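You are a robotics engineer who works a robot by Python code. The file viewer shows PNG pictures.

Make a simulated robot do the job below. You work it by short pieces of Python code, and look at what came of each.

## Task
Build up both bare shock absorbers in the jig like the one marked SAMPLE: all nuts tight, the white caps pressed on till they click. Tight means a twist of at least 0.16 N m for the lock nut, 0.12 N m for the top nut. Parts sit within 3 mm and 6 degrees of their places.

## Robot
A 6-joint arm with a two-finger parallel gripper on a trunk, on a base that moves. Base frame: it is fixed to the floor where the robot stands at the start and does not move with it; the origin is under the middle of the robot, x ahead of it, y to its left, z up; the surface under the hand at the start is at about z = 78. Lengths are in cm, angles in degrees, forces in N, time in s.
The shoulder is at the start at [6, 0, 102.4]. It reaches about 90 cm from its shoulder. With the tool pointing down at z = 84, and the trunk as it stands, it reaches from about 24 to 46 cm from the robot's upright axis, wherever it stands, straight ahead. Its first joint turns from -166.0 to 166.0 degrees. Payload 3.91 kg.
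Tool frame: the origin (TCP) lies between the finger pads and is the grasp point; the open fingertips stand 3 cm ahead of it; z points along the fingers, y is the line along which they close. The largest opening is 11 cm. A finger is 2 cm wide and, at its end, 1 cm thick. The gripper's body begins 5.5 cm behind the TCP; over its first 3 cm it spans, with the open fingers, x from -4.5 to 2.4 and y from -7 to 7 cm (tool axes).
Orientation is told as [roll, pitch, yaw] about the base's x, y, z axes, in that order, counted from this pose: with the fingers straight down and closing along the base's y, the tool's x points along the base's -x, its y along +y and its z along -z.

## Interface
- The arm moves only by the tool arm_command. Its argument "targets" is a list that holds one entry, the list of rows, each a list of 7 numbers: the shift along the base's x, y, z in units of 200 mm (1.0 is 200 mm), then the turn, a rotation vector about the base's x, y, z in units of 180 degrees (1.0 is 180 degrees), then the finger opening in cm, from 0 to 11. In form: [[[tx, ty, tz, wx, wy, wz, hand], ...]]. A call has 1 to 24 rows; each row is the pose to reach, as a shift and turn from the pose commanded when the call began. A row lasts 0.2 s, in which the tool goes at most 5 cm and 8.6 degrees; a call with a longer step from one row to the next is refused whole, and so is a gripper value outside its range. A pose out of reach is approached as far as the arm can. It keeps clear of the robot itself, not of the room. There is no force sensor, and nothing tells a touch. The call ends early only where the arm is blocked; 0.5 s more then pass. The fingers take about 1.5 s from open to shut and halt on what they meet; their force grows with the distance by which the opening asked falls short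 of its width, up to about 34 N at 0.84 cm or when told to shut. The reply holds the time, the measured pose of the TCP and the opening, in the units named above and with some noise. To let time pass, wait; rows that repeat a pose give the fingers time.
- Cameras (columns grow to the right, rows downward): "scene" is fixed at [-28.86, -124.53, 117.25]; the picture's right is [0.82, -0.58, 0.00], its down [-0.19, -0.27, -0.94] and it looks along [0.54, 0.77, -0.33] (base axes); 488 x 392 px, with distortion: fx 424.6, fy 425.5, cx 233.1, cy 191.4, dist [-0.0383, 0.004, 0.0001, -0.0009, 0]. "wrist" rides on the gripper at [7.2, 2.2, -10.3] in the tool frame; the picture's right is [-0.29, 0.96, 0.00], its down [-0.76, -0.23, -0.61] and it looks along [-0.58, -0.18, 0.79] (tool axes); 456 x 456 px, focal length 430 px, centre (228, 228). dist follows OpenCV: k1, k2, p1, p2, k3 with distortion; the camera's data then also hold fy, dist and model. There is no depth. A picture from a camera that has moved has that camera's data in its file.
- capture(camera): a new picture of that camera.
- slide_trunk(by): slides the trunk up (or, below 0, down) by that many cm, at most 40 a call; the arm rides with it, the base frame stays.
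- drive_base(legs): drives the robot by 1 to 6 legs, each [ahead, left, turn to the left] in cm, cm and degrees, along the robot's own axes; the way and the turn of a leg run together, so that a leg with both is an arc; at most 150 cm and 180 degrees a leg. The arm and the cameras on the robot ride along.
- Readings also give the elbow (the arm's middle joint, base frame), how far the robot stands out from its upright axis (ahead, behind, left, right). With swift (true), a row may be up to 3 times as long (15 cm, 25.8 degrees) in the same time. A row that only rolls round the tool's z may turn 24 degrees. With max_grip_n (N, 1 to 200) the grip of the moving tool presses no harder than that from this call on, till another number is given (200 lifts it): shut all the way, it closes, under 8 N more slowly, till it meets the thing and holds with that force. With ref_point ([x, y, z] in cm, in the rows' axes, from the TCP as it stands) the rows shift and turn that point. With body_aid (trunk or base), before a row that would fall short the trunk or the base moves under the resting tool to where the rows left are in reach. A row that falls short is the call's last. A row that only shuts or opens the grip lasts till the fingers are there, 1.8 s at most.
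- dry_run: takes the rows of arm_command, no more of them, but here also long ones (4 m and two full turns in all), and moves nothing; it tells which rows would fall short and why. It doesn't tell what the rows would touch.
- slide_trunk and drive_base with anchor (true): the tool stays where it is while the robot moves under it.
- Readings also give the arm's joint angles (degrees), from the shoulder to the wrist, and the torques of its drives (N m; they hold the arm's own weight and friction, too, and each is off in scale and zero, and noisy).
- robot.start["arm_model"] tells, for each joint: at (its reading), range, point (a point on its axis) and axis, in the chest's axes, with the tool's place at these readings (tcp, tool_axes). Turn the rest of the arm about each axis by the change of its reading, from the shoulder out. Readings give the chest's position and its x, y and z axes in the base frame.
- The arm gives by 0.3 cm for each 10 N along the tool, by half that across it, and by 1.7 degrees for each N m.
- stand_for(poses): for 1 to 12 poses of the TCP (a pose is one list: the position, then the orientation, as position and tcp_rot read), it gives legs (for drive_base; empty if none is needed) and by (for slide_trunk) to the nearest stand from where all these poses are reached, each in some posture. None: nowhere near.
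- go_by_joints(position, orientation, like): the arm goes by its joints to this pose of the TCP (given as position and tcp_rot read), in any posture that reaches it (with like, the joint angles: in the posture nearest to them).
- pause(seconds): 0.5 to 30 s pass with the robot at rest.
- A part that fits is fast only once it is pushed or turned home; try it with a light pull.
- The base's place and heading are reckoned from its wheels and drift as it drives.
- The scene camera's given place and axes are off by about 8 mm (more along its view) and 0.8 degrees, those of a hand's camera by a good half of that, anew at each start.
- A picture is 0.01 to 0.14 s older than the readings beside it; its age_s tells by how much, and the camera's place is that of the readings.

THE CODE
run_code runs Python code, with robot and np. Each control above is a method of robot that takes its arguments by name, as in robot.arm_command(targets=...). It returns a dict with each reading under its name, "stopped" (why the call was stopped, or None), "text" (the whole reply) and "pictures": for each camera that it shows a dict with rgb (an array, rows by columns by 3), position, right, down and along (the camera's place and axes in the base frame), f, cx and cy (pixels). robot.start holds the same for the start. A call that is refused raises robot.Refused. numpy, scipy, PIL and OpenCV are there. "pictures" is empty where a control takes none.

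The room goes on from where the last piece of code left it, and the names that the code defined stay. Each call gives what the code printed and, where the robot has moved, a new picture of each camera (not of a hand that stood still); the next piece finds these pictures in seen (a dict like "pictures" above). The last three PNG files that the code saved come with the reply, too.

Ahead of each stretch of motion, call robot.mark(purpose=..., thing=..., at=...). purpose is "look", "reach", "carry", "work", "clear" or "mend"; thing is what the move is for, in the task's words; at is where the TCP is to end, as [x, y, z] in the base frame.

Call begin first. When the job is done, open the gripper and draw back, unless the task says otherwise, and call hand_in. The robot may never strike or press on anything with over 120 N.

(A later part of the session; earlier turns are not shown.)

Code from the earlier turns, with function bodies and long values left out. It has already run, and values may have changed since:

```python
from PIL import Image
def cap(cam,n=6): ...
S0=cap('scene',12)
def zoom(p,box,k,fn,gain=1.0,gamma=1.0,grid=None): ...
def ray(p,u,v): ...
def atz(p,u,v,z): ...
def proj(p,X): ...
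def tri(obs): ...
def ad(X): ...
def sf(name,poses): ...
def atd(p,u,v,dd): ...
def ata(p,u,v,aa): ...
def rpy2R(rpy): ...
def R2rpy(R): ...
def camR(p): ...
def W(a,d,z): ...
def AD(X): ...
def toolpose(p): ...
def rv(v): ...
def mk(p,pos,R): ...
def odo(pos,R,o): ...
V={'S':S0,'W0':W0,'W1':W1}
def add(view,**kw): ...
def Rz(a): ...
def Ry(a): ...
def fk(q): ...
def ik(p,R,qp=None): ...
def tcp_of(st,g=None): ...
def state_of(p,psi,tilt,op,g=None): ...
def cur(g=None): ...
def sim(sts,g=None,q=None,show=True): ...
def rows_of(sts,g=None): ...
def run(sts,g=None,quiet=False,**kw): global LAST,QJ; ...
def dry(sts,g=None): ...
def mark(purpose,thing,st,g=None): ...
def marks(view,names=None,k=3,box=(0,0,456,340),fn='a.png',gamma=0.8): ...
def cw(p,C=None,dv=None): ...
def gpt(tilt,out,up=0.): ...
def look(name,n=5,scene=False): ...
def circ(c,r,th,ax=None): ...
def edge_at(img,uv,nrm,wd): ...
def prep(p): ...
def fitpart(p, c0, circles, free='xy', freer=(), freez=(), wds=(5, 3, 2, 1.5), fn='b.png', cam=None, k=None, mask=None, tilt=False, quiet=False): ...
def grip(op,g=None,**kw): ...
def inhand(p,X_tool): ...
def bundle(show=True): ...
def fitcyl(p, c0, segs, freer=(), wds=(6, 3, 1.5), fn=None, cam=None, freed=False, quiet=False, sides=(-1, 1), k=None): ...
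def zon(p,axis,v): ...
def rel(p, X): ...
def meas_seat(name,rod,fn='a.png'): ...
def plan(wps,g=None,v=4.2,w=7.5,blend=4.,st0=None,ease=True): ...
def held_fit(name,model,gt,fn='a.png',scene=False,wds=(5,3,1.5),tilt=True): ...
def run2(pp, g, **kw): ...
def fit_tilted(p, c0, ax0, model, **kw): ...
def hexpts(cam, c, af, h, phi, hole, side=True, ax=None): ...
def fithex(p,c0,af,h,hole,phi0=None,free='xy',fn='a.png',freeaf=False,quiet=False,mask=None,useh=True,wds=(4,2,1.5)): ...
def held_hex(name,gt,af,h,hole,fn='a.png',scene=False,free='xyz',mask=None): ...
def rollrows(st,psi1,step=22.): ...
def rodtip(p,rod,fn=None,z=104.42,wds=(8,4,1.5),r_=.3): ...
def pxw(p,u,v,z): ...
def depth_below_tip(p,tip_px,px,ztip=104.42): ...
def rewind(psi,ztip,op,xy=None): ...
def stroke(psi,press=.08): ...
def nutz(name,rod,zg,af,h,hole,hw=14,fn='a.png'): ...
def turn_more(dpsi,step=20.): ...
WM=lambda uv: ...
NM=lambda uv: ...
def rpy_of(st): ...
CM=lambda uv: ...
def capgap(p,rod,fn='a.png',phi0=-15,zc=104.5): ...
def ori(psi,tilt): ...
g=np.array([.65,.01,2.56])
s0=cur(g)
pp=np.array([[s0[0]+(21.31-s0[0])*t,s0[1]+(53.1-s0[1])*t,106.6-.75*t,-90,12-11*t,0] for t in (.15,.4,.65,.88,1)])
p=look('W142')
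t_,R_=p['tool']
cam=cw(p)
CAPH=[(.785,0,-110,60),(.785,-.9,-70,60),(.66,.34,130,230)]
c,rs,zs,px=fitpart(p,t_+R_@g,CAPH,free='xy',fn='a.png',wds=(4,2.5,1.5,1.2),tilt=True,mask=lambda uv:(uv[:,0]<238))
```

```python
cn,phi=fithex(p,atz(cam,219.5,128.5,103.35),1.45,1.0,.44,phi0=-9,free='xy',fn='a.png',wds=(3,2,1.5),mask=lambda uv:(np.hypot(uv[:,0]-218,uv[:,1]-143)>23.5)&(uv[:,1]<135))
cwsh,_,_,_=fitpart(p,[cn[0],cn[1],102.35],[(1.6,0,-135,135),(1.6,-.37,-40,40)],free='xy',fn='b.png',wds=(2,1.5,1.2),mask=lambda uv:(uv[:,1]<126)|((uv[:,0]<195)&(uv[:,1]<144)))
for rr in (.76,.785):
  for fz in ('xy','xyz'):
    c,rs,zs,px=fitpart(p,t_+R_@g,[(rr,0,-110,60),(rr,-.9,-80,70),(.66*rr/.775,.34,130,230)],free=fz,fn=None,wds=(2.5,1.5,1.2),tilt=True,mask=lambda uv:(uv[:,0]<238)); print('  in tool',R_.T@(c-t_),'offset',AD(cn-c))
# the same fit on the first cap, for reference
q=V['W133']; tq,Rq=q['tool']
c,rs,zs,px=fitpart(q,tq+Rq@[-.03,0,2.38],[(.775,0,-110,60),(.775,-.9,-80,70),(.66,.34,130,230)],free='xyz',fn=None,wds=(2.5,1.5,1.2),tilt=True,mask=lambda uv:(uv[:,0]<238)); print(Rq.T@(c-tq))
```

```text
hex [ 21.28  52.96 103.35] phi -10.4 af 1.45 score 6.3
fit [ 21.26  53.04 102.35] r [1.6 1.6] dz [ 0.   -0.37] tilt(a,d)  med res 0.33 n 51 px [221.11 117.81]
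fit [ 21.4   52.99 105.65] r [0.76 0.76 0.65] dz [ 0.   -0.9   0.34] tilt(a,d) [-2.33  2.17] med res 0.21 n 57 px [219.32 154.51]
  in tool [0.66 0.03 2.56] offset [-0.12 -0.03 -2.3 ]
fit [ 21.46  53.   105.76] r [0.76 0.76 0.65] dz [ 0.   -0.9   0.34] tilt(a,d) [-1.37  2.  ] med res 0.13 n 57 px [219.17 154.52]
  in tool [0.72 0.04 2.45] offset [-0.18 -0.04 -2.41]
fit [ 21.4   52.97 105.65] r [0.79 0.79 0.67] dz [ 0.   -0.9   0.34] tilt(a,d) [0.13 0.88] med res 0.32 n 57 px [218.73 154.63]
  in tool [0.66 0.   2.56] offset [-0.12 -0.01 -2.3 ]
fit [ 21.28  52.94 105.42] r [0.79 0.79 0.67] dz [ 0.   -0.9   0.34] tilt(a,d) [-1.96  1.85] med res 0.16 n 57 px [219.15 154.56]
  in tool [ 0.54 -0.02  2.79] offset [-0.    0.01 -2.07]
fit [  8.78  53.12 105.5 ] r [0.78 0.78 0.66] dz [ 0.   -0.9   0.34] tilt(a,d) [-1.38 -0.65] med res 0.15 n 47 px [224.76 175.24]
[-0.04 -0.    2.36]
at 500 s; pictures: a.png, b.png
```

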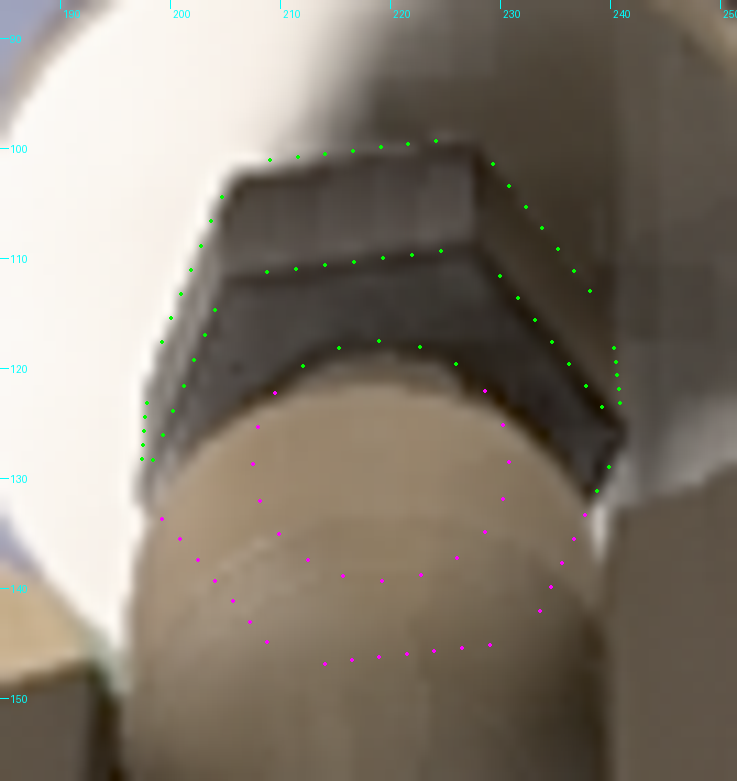

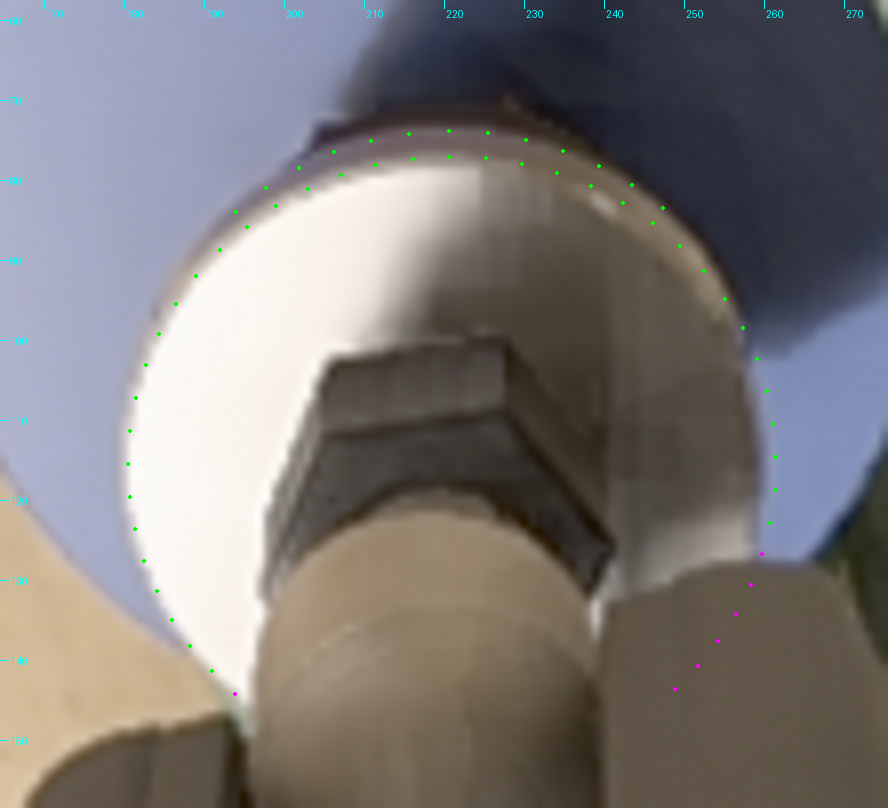

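```python
mark('work','white cap',[21.25,53.1,104.4,-90,2,0],g)
r=run([[21.25,53.1,z,-90,tl,0] for z,tl in ((105.8,1.5),(105.65,2),(105.45,2),(105.25,2),(105.05,2))],g)
p=look('W143'); t_,R_=p['tool']; cam=cw(p); print(AD(t_+R_@g))
c,rs,zs,px=fitpart(p,t_+R_@[.59,0,2.65],[(.775,0,-110,60),(.775,-.9,-80,70),(.66,.34,130,230)],free='xy',fn=None,wds=(2.5,1.5,1.2),tilt=True,mask=lambda uv:(uv[:,0]<238)); print('  in tool',R_.T@(c-t_))
zoom(p,(175,80,265,190),8,'c.png',gamma=.6,grid=10)
```

```text
t 501.0 G [ 21.25  53.1  105.05 -90.     2.  ] err [-0.03 -0.07 -0.12] cam None rot [ 0.1  0.1 -0.1]  open 1.48 chest z 106.31
   q [-46.4  54.9  32.8  -1.3  90.9 137.2] tq [-0.85, -22.12, -1.56, -7.74, -0.03, 0.13, -0.13]
W143 cam-cmd [-0.02 -0.19 -0.12] [0.12 0.05 0.06]
[ 21.23  52.97 104.93]
fit [ 21.19  52.97 104.84] r [0.78 0.78 0.66] dz [ 0.   -0.9   0.34] tilt(a,d) [-2.55  1.21] med res 0.09 n 57 px [219.27 154.56]
  in tool [0.61 0.01 2.65]
at 501 s; pictures: scene, wrist, c.png
```

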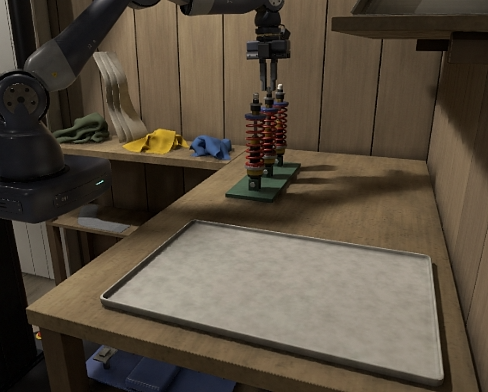

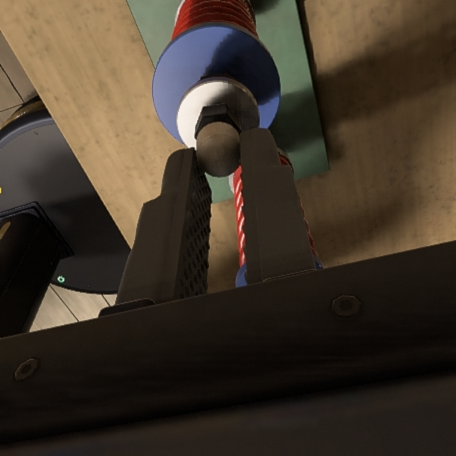

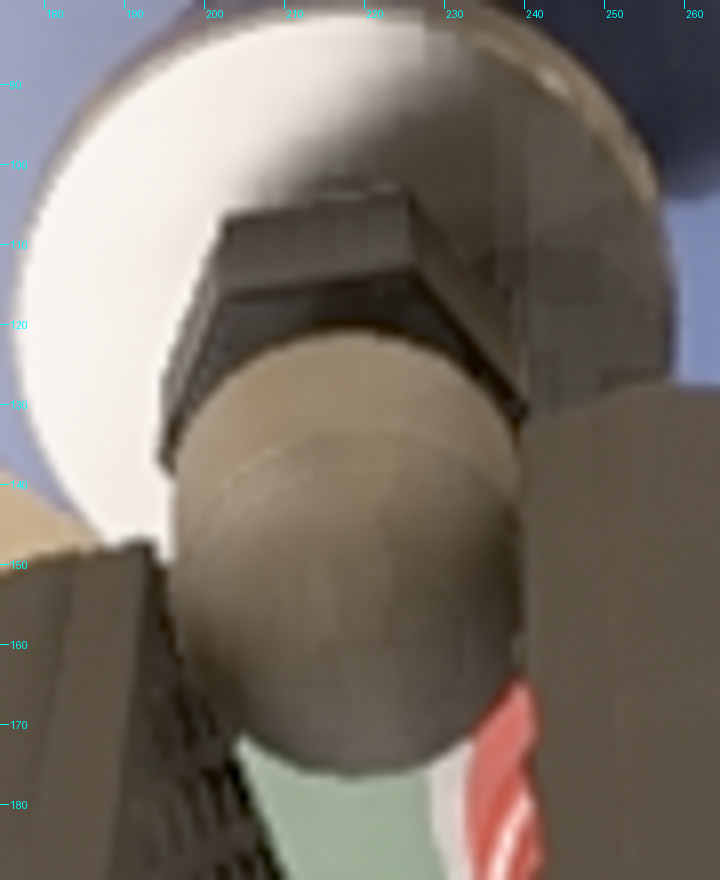

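```python
r=run([[21.28,53.08,z,-90,2,0] for z in (104.9,104.7,104.5,104.25,104.0,103.8)],g,max_grip_n=200)
p=look('W144'); t_,R_=p['tool']; cam=cw(p); print(AD(t_+R_@g))
def capgap2(p,phi0):
    cam=cw(p); t_,R_=p['tool']
    c,rs,zs,px=fitpart(p,t_+R_@[.6,0,2.65],[(.775,0,-110,60),(.775,-.9,-60,50),(.66,.34,130,230)],free='xy',fn=None,wds=(3,1.5,1.2),tilt=True,mask=lambda uv:(uv[:,0]<238)); print('  in tool',R_.T@(c-t_))
    ub=proj(cam,c-[0,0,.9])[0]
    cn,phi=fithex(p,[c[0],c[1],c[2]-1.0],1.45,1.0,0,phi0=phi0,free='z',fn='a.png',wds=(3,2,1.5),mask=lambda uv:(np.hypot(uv[:,0]-ub[0],(uv[:,1]-ub[1])*1.06)>23.)&(uv[:,0]<238)&(uv[:,1]<ub[1]-6))
    print('gap',round(c[2]-.9-cn[2],3))
capgap2(p,-10.4)
zoom(p,(175,80,265,190),8,'c.png',gamma=.6,grid=10)
```

```text
t 502.4 G [ 21.28  53.08 103.8  -90.     2.  ] err [-0.1   0.02  0.83] cam None rot [ 0.   0.2 -0. ]  open 1.43 chest z 106.41
   q [-46.4  55.3  32.9  -1.3  90.3 137.2] tq [0.01, -13.42, -1.24, -4.26, -0.02, -0.52, -0.17]
W144 cam-cmd [ 0.06 -0.03  0.86] [0.05 0.2  0.19]
[ 21.27  53.07 104.65]
fit [ 21.22  53.06 104.56] r [0.78 0.78 0.66] dz [ 0.   -0.9   0.34] tilt(a,d) [-2.28 -0.07] med res 0.16 n 53 px [219.05 154.97]
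  in tool [ 0.6  -0.    2.65]
hex [ 21.22  53.06 103.47] phi -10.4 af 1.45 score 3.7
gap 0.187
at 502 s; pictures: scene, wrist, a.png, c.png
```

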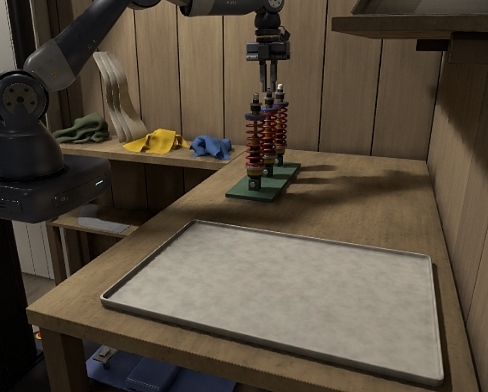

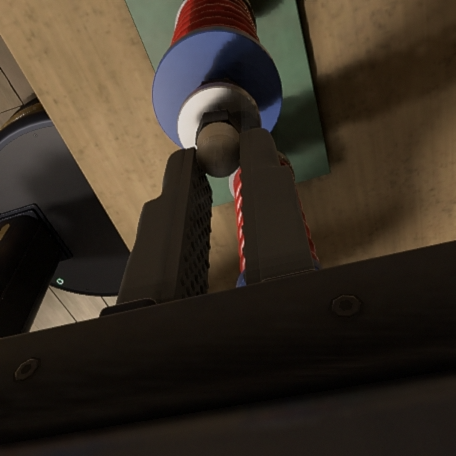

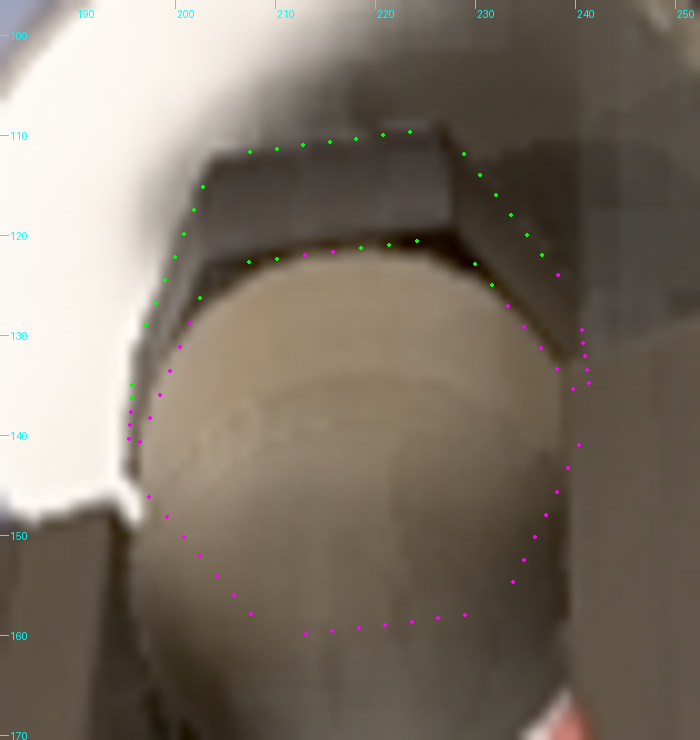

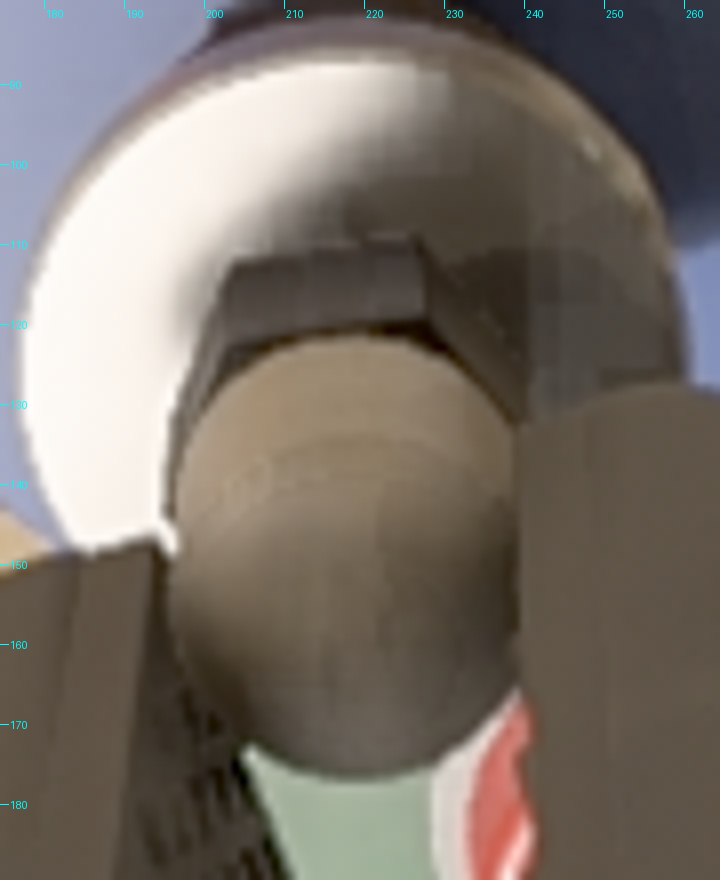

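```python
r=run([[21.28,53.08,z,-90,2,0] for z in (104.2,104.6)],g)
r=run([[21.28,53.08,z,-90,2,0] for z in (104.65,104.75,104.85,104.94)],g,max_grip_n=3)
p=look('W145'); t_,R_=p['tool']; print(AD(t_+R_@g))
capgap2(p,-10.4)
zoom(p,(175,80,265,190),8,'c.png',gamma=.6,grid=10)
```

```text
t 503.0 G [ 21.28  53.08 104.6  -90.     2.  ] err [-0.09  0.03  0.03] cam None rot [ 0.3 -0.1 -0.1]  open 1.42 chest z 106.39
   q [-46.4  55.2  32.9  -1.3  90.6 137.3] tq [-0.05, -21.62, -1.41, -8.46, 0.05, 0.06, -0.24]
t 504.4 G [ 21.28  53.08 104.94 -90.     2.  ] err [ 0.11 -0.05 -0.26] cam None rot [ 0.1 -0.2  0.1]  open 1.49 chest z 106.42
   q [-46.6  55.4  32.4  -1.5  91.1 137.4] tq [-1.15, -24.58, -1.57, -10.63, 0.1, -0.36, -0.1]
W145 cam-cmd [ 0.1 -0.1 -0.3] [ 0.19 -0.35  0.15]
[ 21.37  53.   104.66]
fit [ 21.35  52.99 104.57] r [0.78 0.78 0.66] dz [ 0.   -0.9   0.34] tilt(a,d) [-1.88 -0.36] med res 0.18 n 53 px [218.97 154.18]
  in tool [0.63 0.   2.65]
hex [ 21.35  52.99 103.5 ] phi -9.8 af 1.45 score 3.9
gap 0.167
at 504 s; pictures: scene, wrist, a.png, c.png
```

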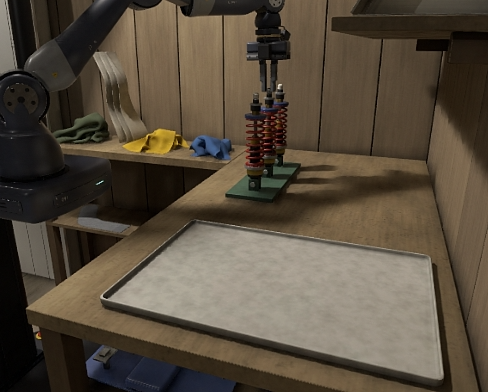

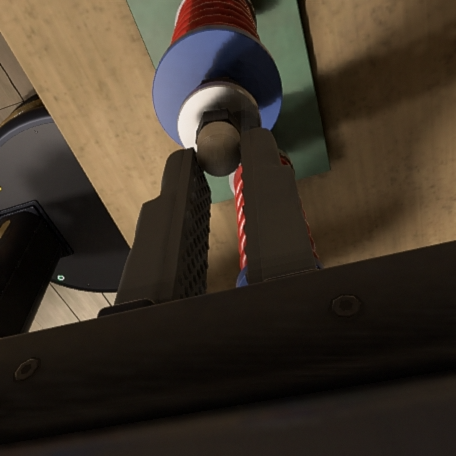

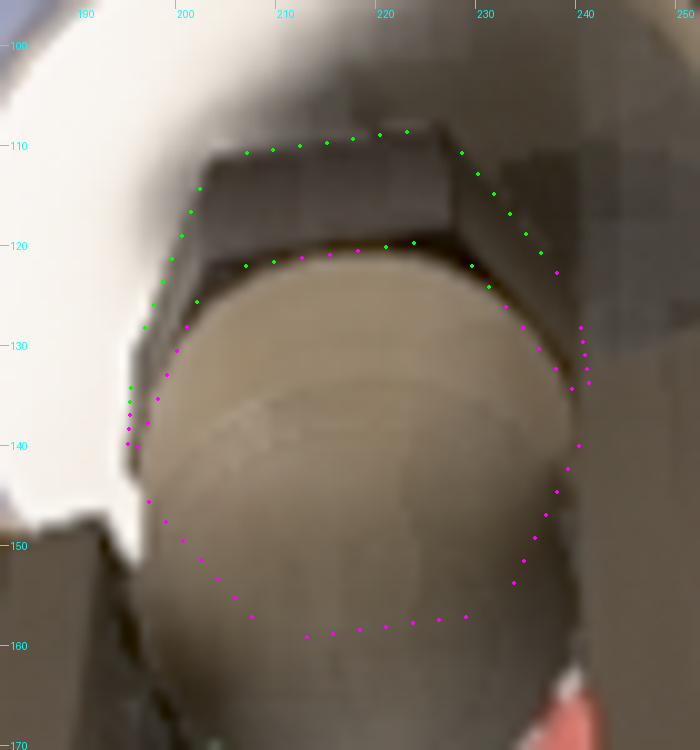

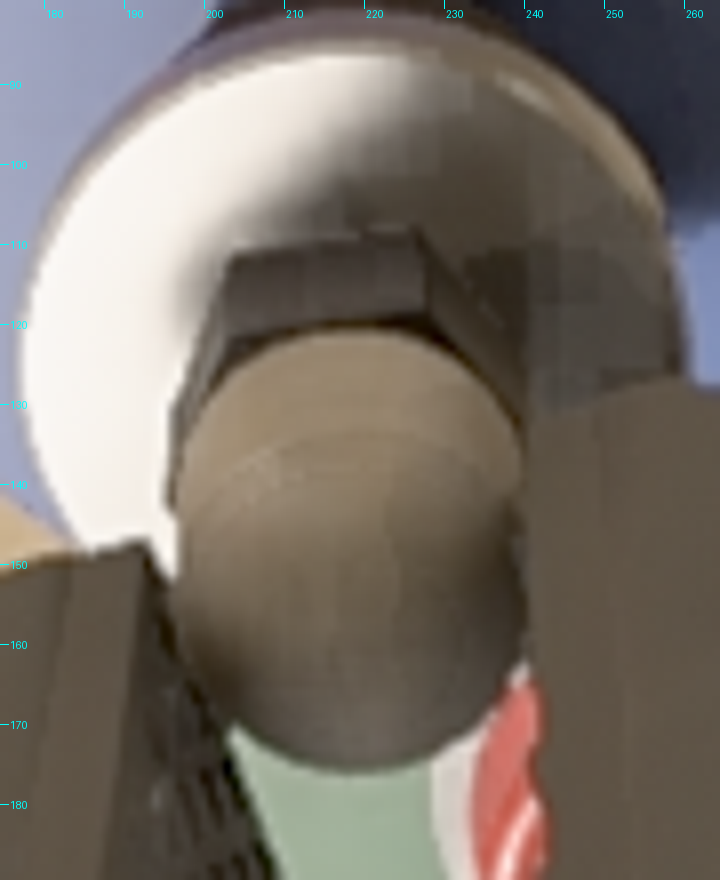

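```python
st=cur(g); end=np.array([12,38,114,-90,0,5.])
mark('clear','white cap',end,g)
s=st.copy(); s[2]=104.72; s[5]=2.8
run([s,s],g,quiet=True,max_grip_n=200)
pp=plan([[st[0],st[1],109.,-90,2,3.2],end],g,v=3.8,blend=[1.8]); sim(pp,g); print(pp.round(1))
r=run(pp,g)
ps=cap('scene',16); V['Send']=ps
zoom(ps,(238,76,298,130),14,'a.png',gamma=.7,grid=10)
zoom(ps,(220,76,305,205),7,'b.png',gamma=.6,grid=10)
```

```text
9 rows; q end [-52.  24.  67.   0.  89. 143.] min [-52.  24.  29.  -1.  89. 137.] max [-46.  55.  67.   0.  96. 143.] min|J6| 89.0 reach 66.4 step 11.0
[[ 21.3  53.1 106.2 -90.    2.    2.9]
 [ 20.9  52.5 109.  -90.    1.9   3.3]
 [ 19.1  49.5 110.2 -90.    1.5   3.6]
 [ 17.2  46.4 111.2 -90.    1.1   4. ]
 [ 15.3  43.4 112.2 -90.    0.7   4.4]
 [ 13.8  40.9 113.  -90.    0.4   4.7]
 [ 12.8  39.2 113.6 -90.    0.2   4.9]
 [ 12.2  38.3 113.9 -90.    0.    5. ]
 [ 12.   38.  114.  -90.    0.    5. ]]
t 507.8 G [ 12.  38. 114. -90.   0.] err [ 0.12  0.05 -0.24] cam None rot [-0.2  0.  -0. ]  open 4.94 chest z 106.41
   q [-51.9  24.2  67.3  -0.2  88.4 142.7] tq [-0.59, -12.53, -1.36, -8.44, 0.08, 0.07, -0.19]
at 508 s; pictures: scene, wrist, a.png, b.png
```

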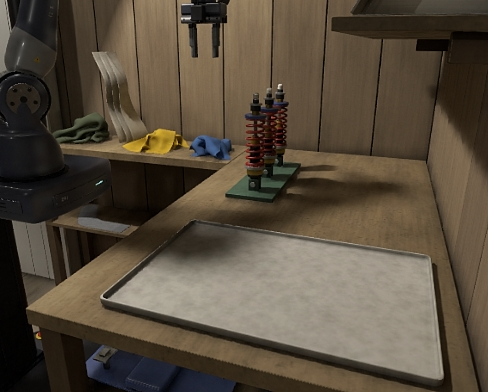

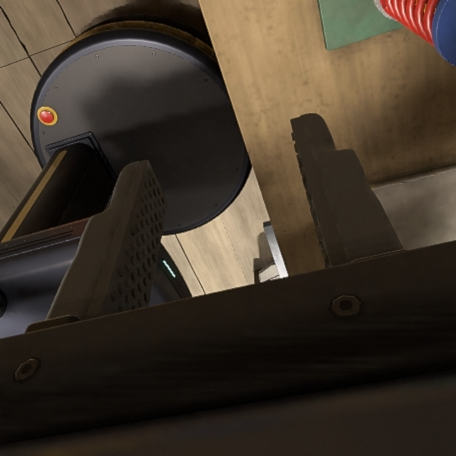

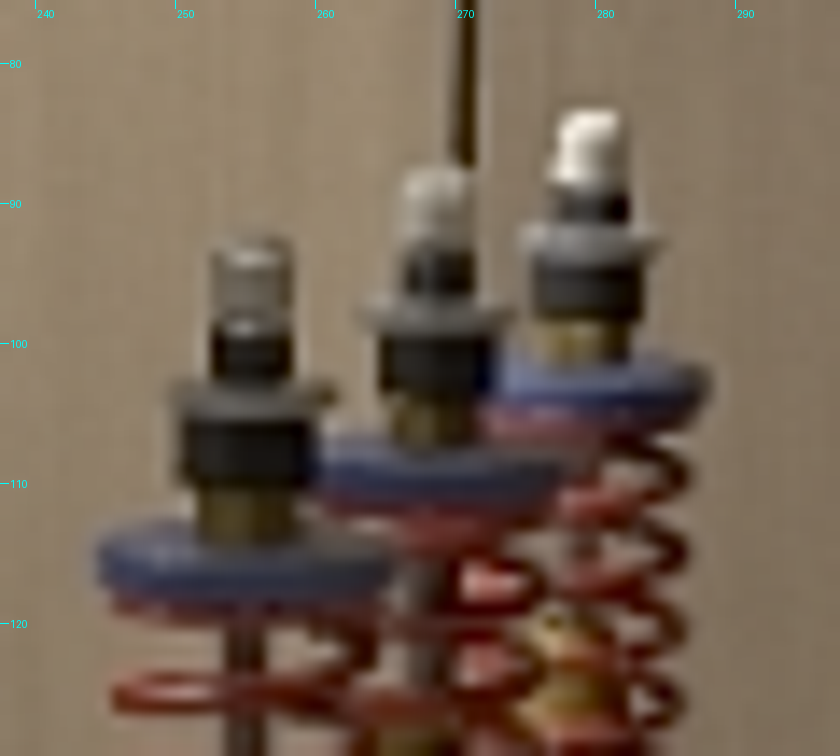

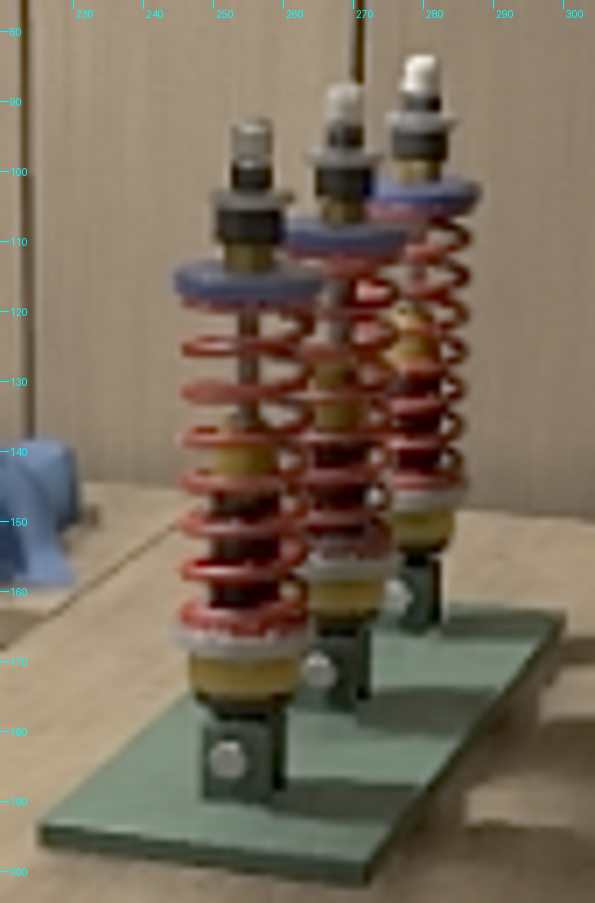

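```python
def zat(u,v,a):
    o=np.array(ps['position']); d=atz(ps,u,v,90.)-o; d/=np.linalg.norm(d)
    t=(a-AD(o)[0])/AD(d)[0]; return AD(o+t*d)[2]
rows={'near':(8.8,255.3,[92.4,98.4,103.6,110.2,115.6]),'mid':(21.3,268.5,[87.4,92.7,97.6,103.6,108.8]),'sample':(33.8,279.6,[83.3,88.6,92.6,98.2,102.9])}
print('cap top, cap foot, washer, bush foot, blue plate')
for k,(a,u,vs) in rows.items(): print(k,np.round([zat(u,v,a) for v in vs],2))
im=np.abs(ps['rgb'].astype(float)-S0['rgb'].astype(float)).mean(2); Image.fromarray(np.clip(im*4,0,255).astype(np.uint8)).resize((976,784)).save('c.png')
```

```text
cap top, cap foot, washer, bush foot, blue plate
near [105.22 103.74 102.45 100.79  99.42]
mid [105.29 103.85 102.5  100.85  99.4 ]
sample [105.34 103.77 102.57 100.89  99.47]
at 508 s; pictures: c.png
```

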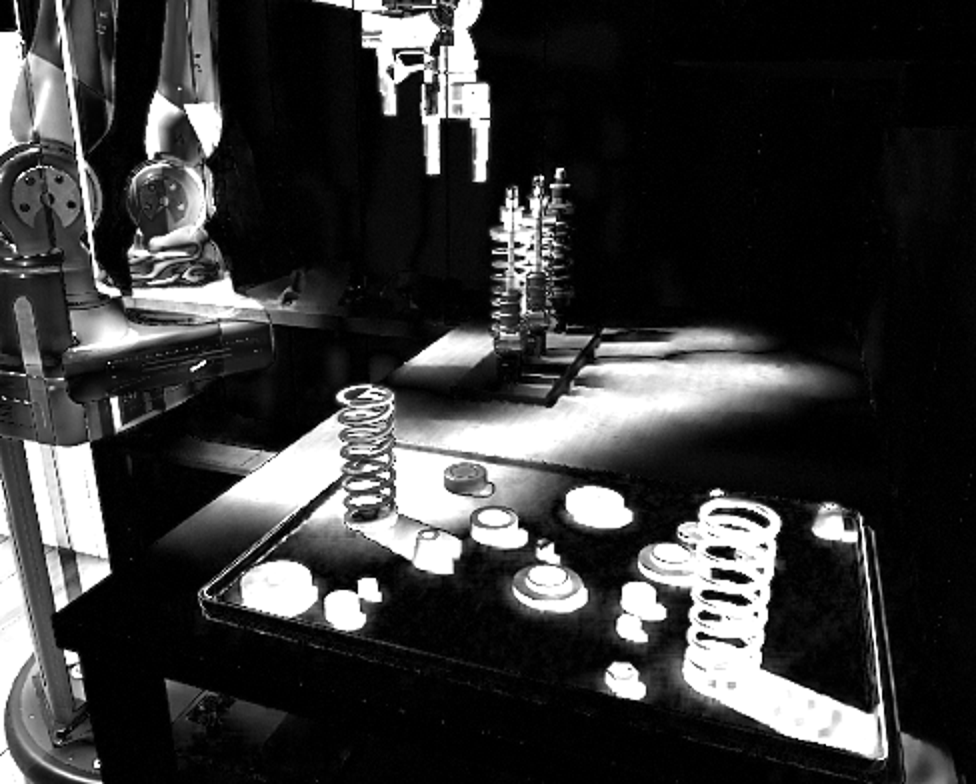

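Request:
hand_in()

```text
Handed in.
```

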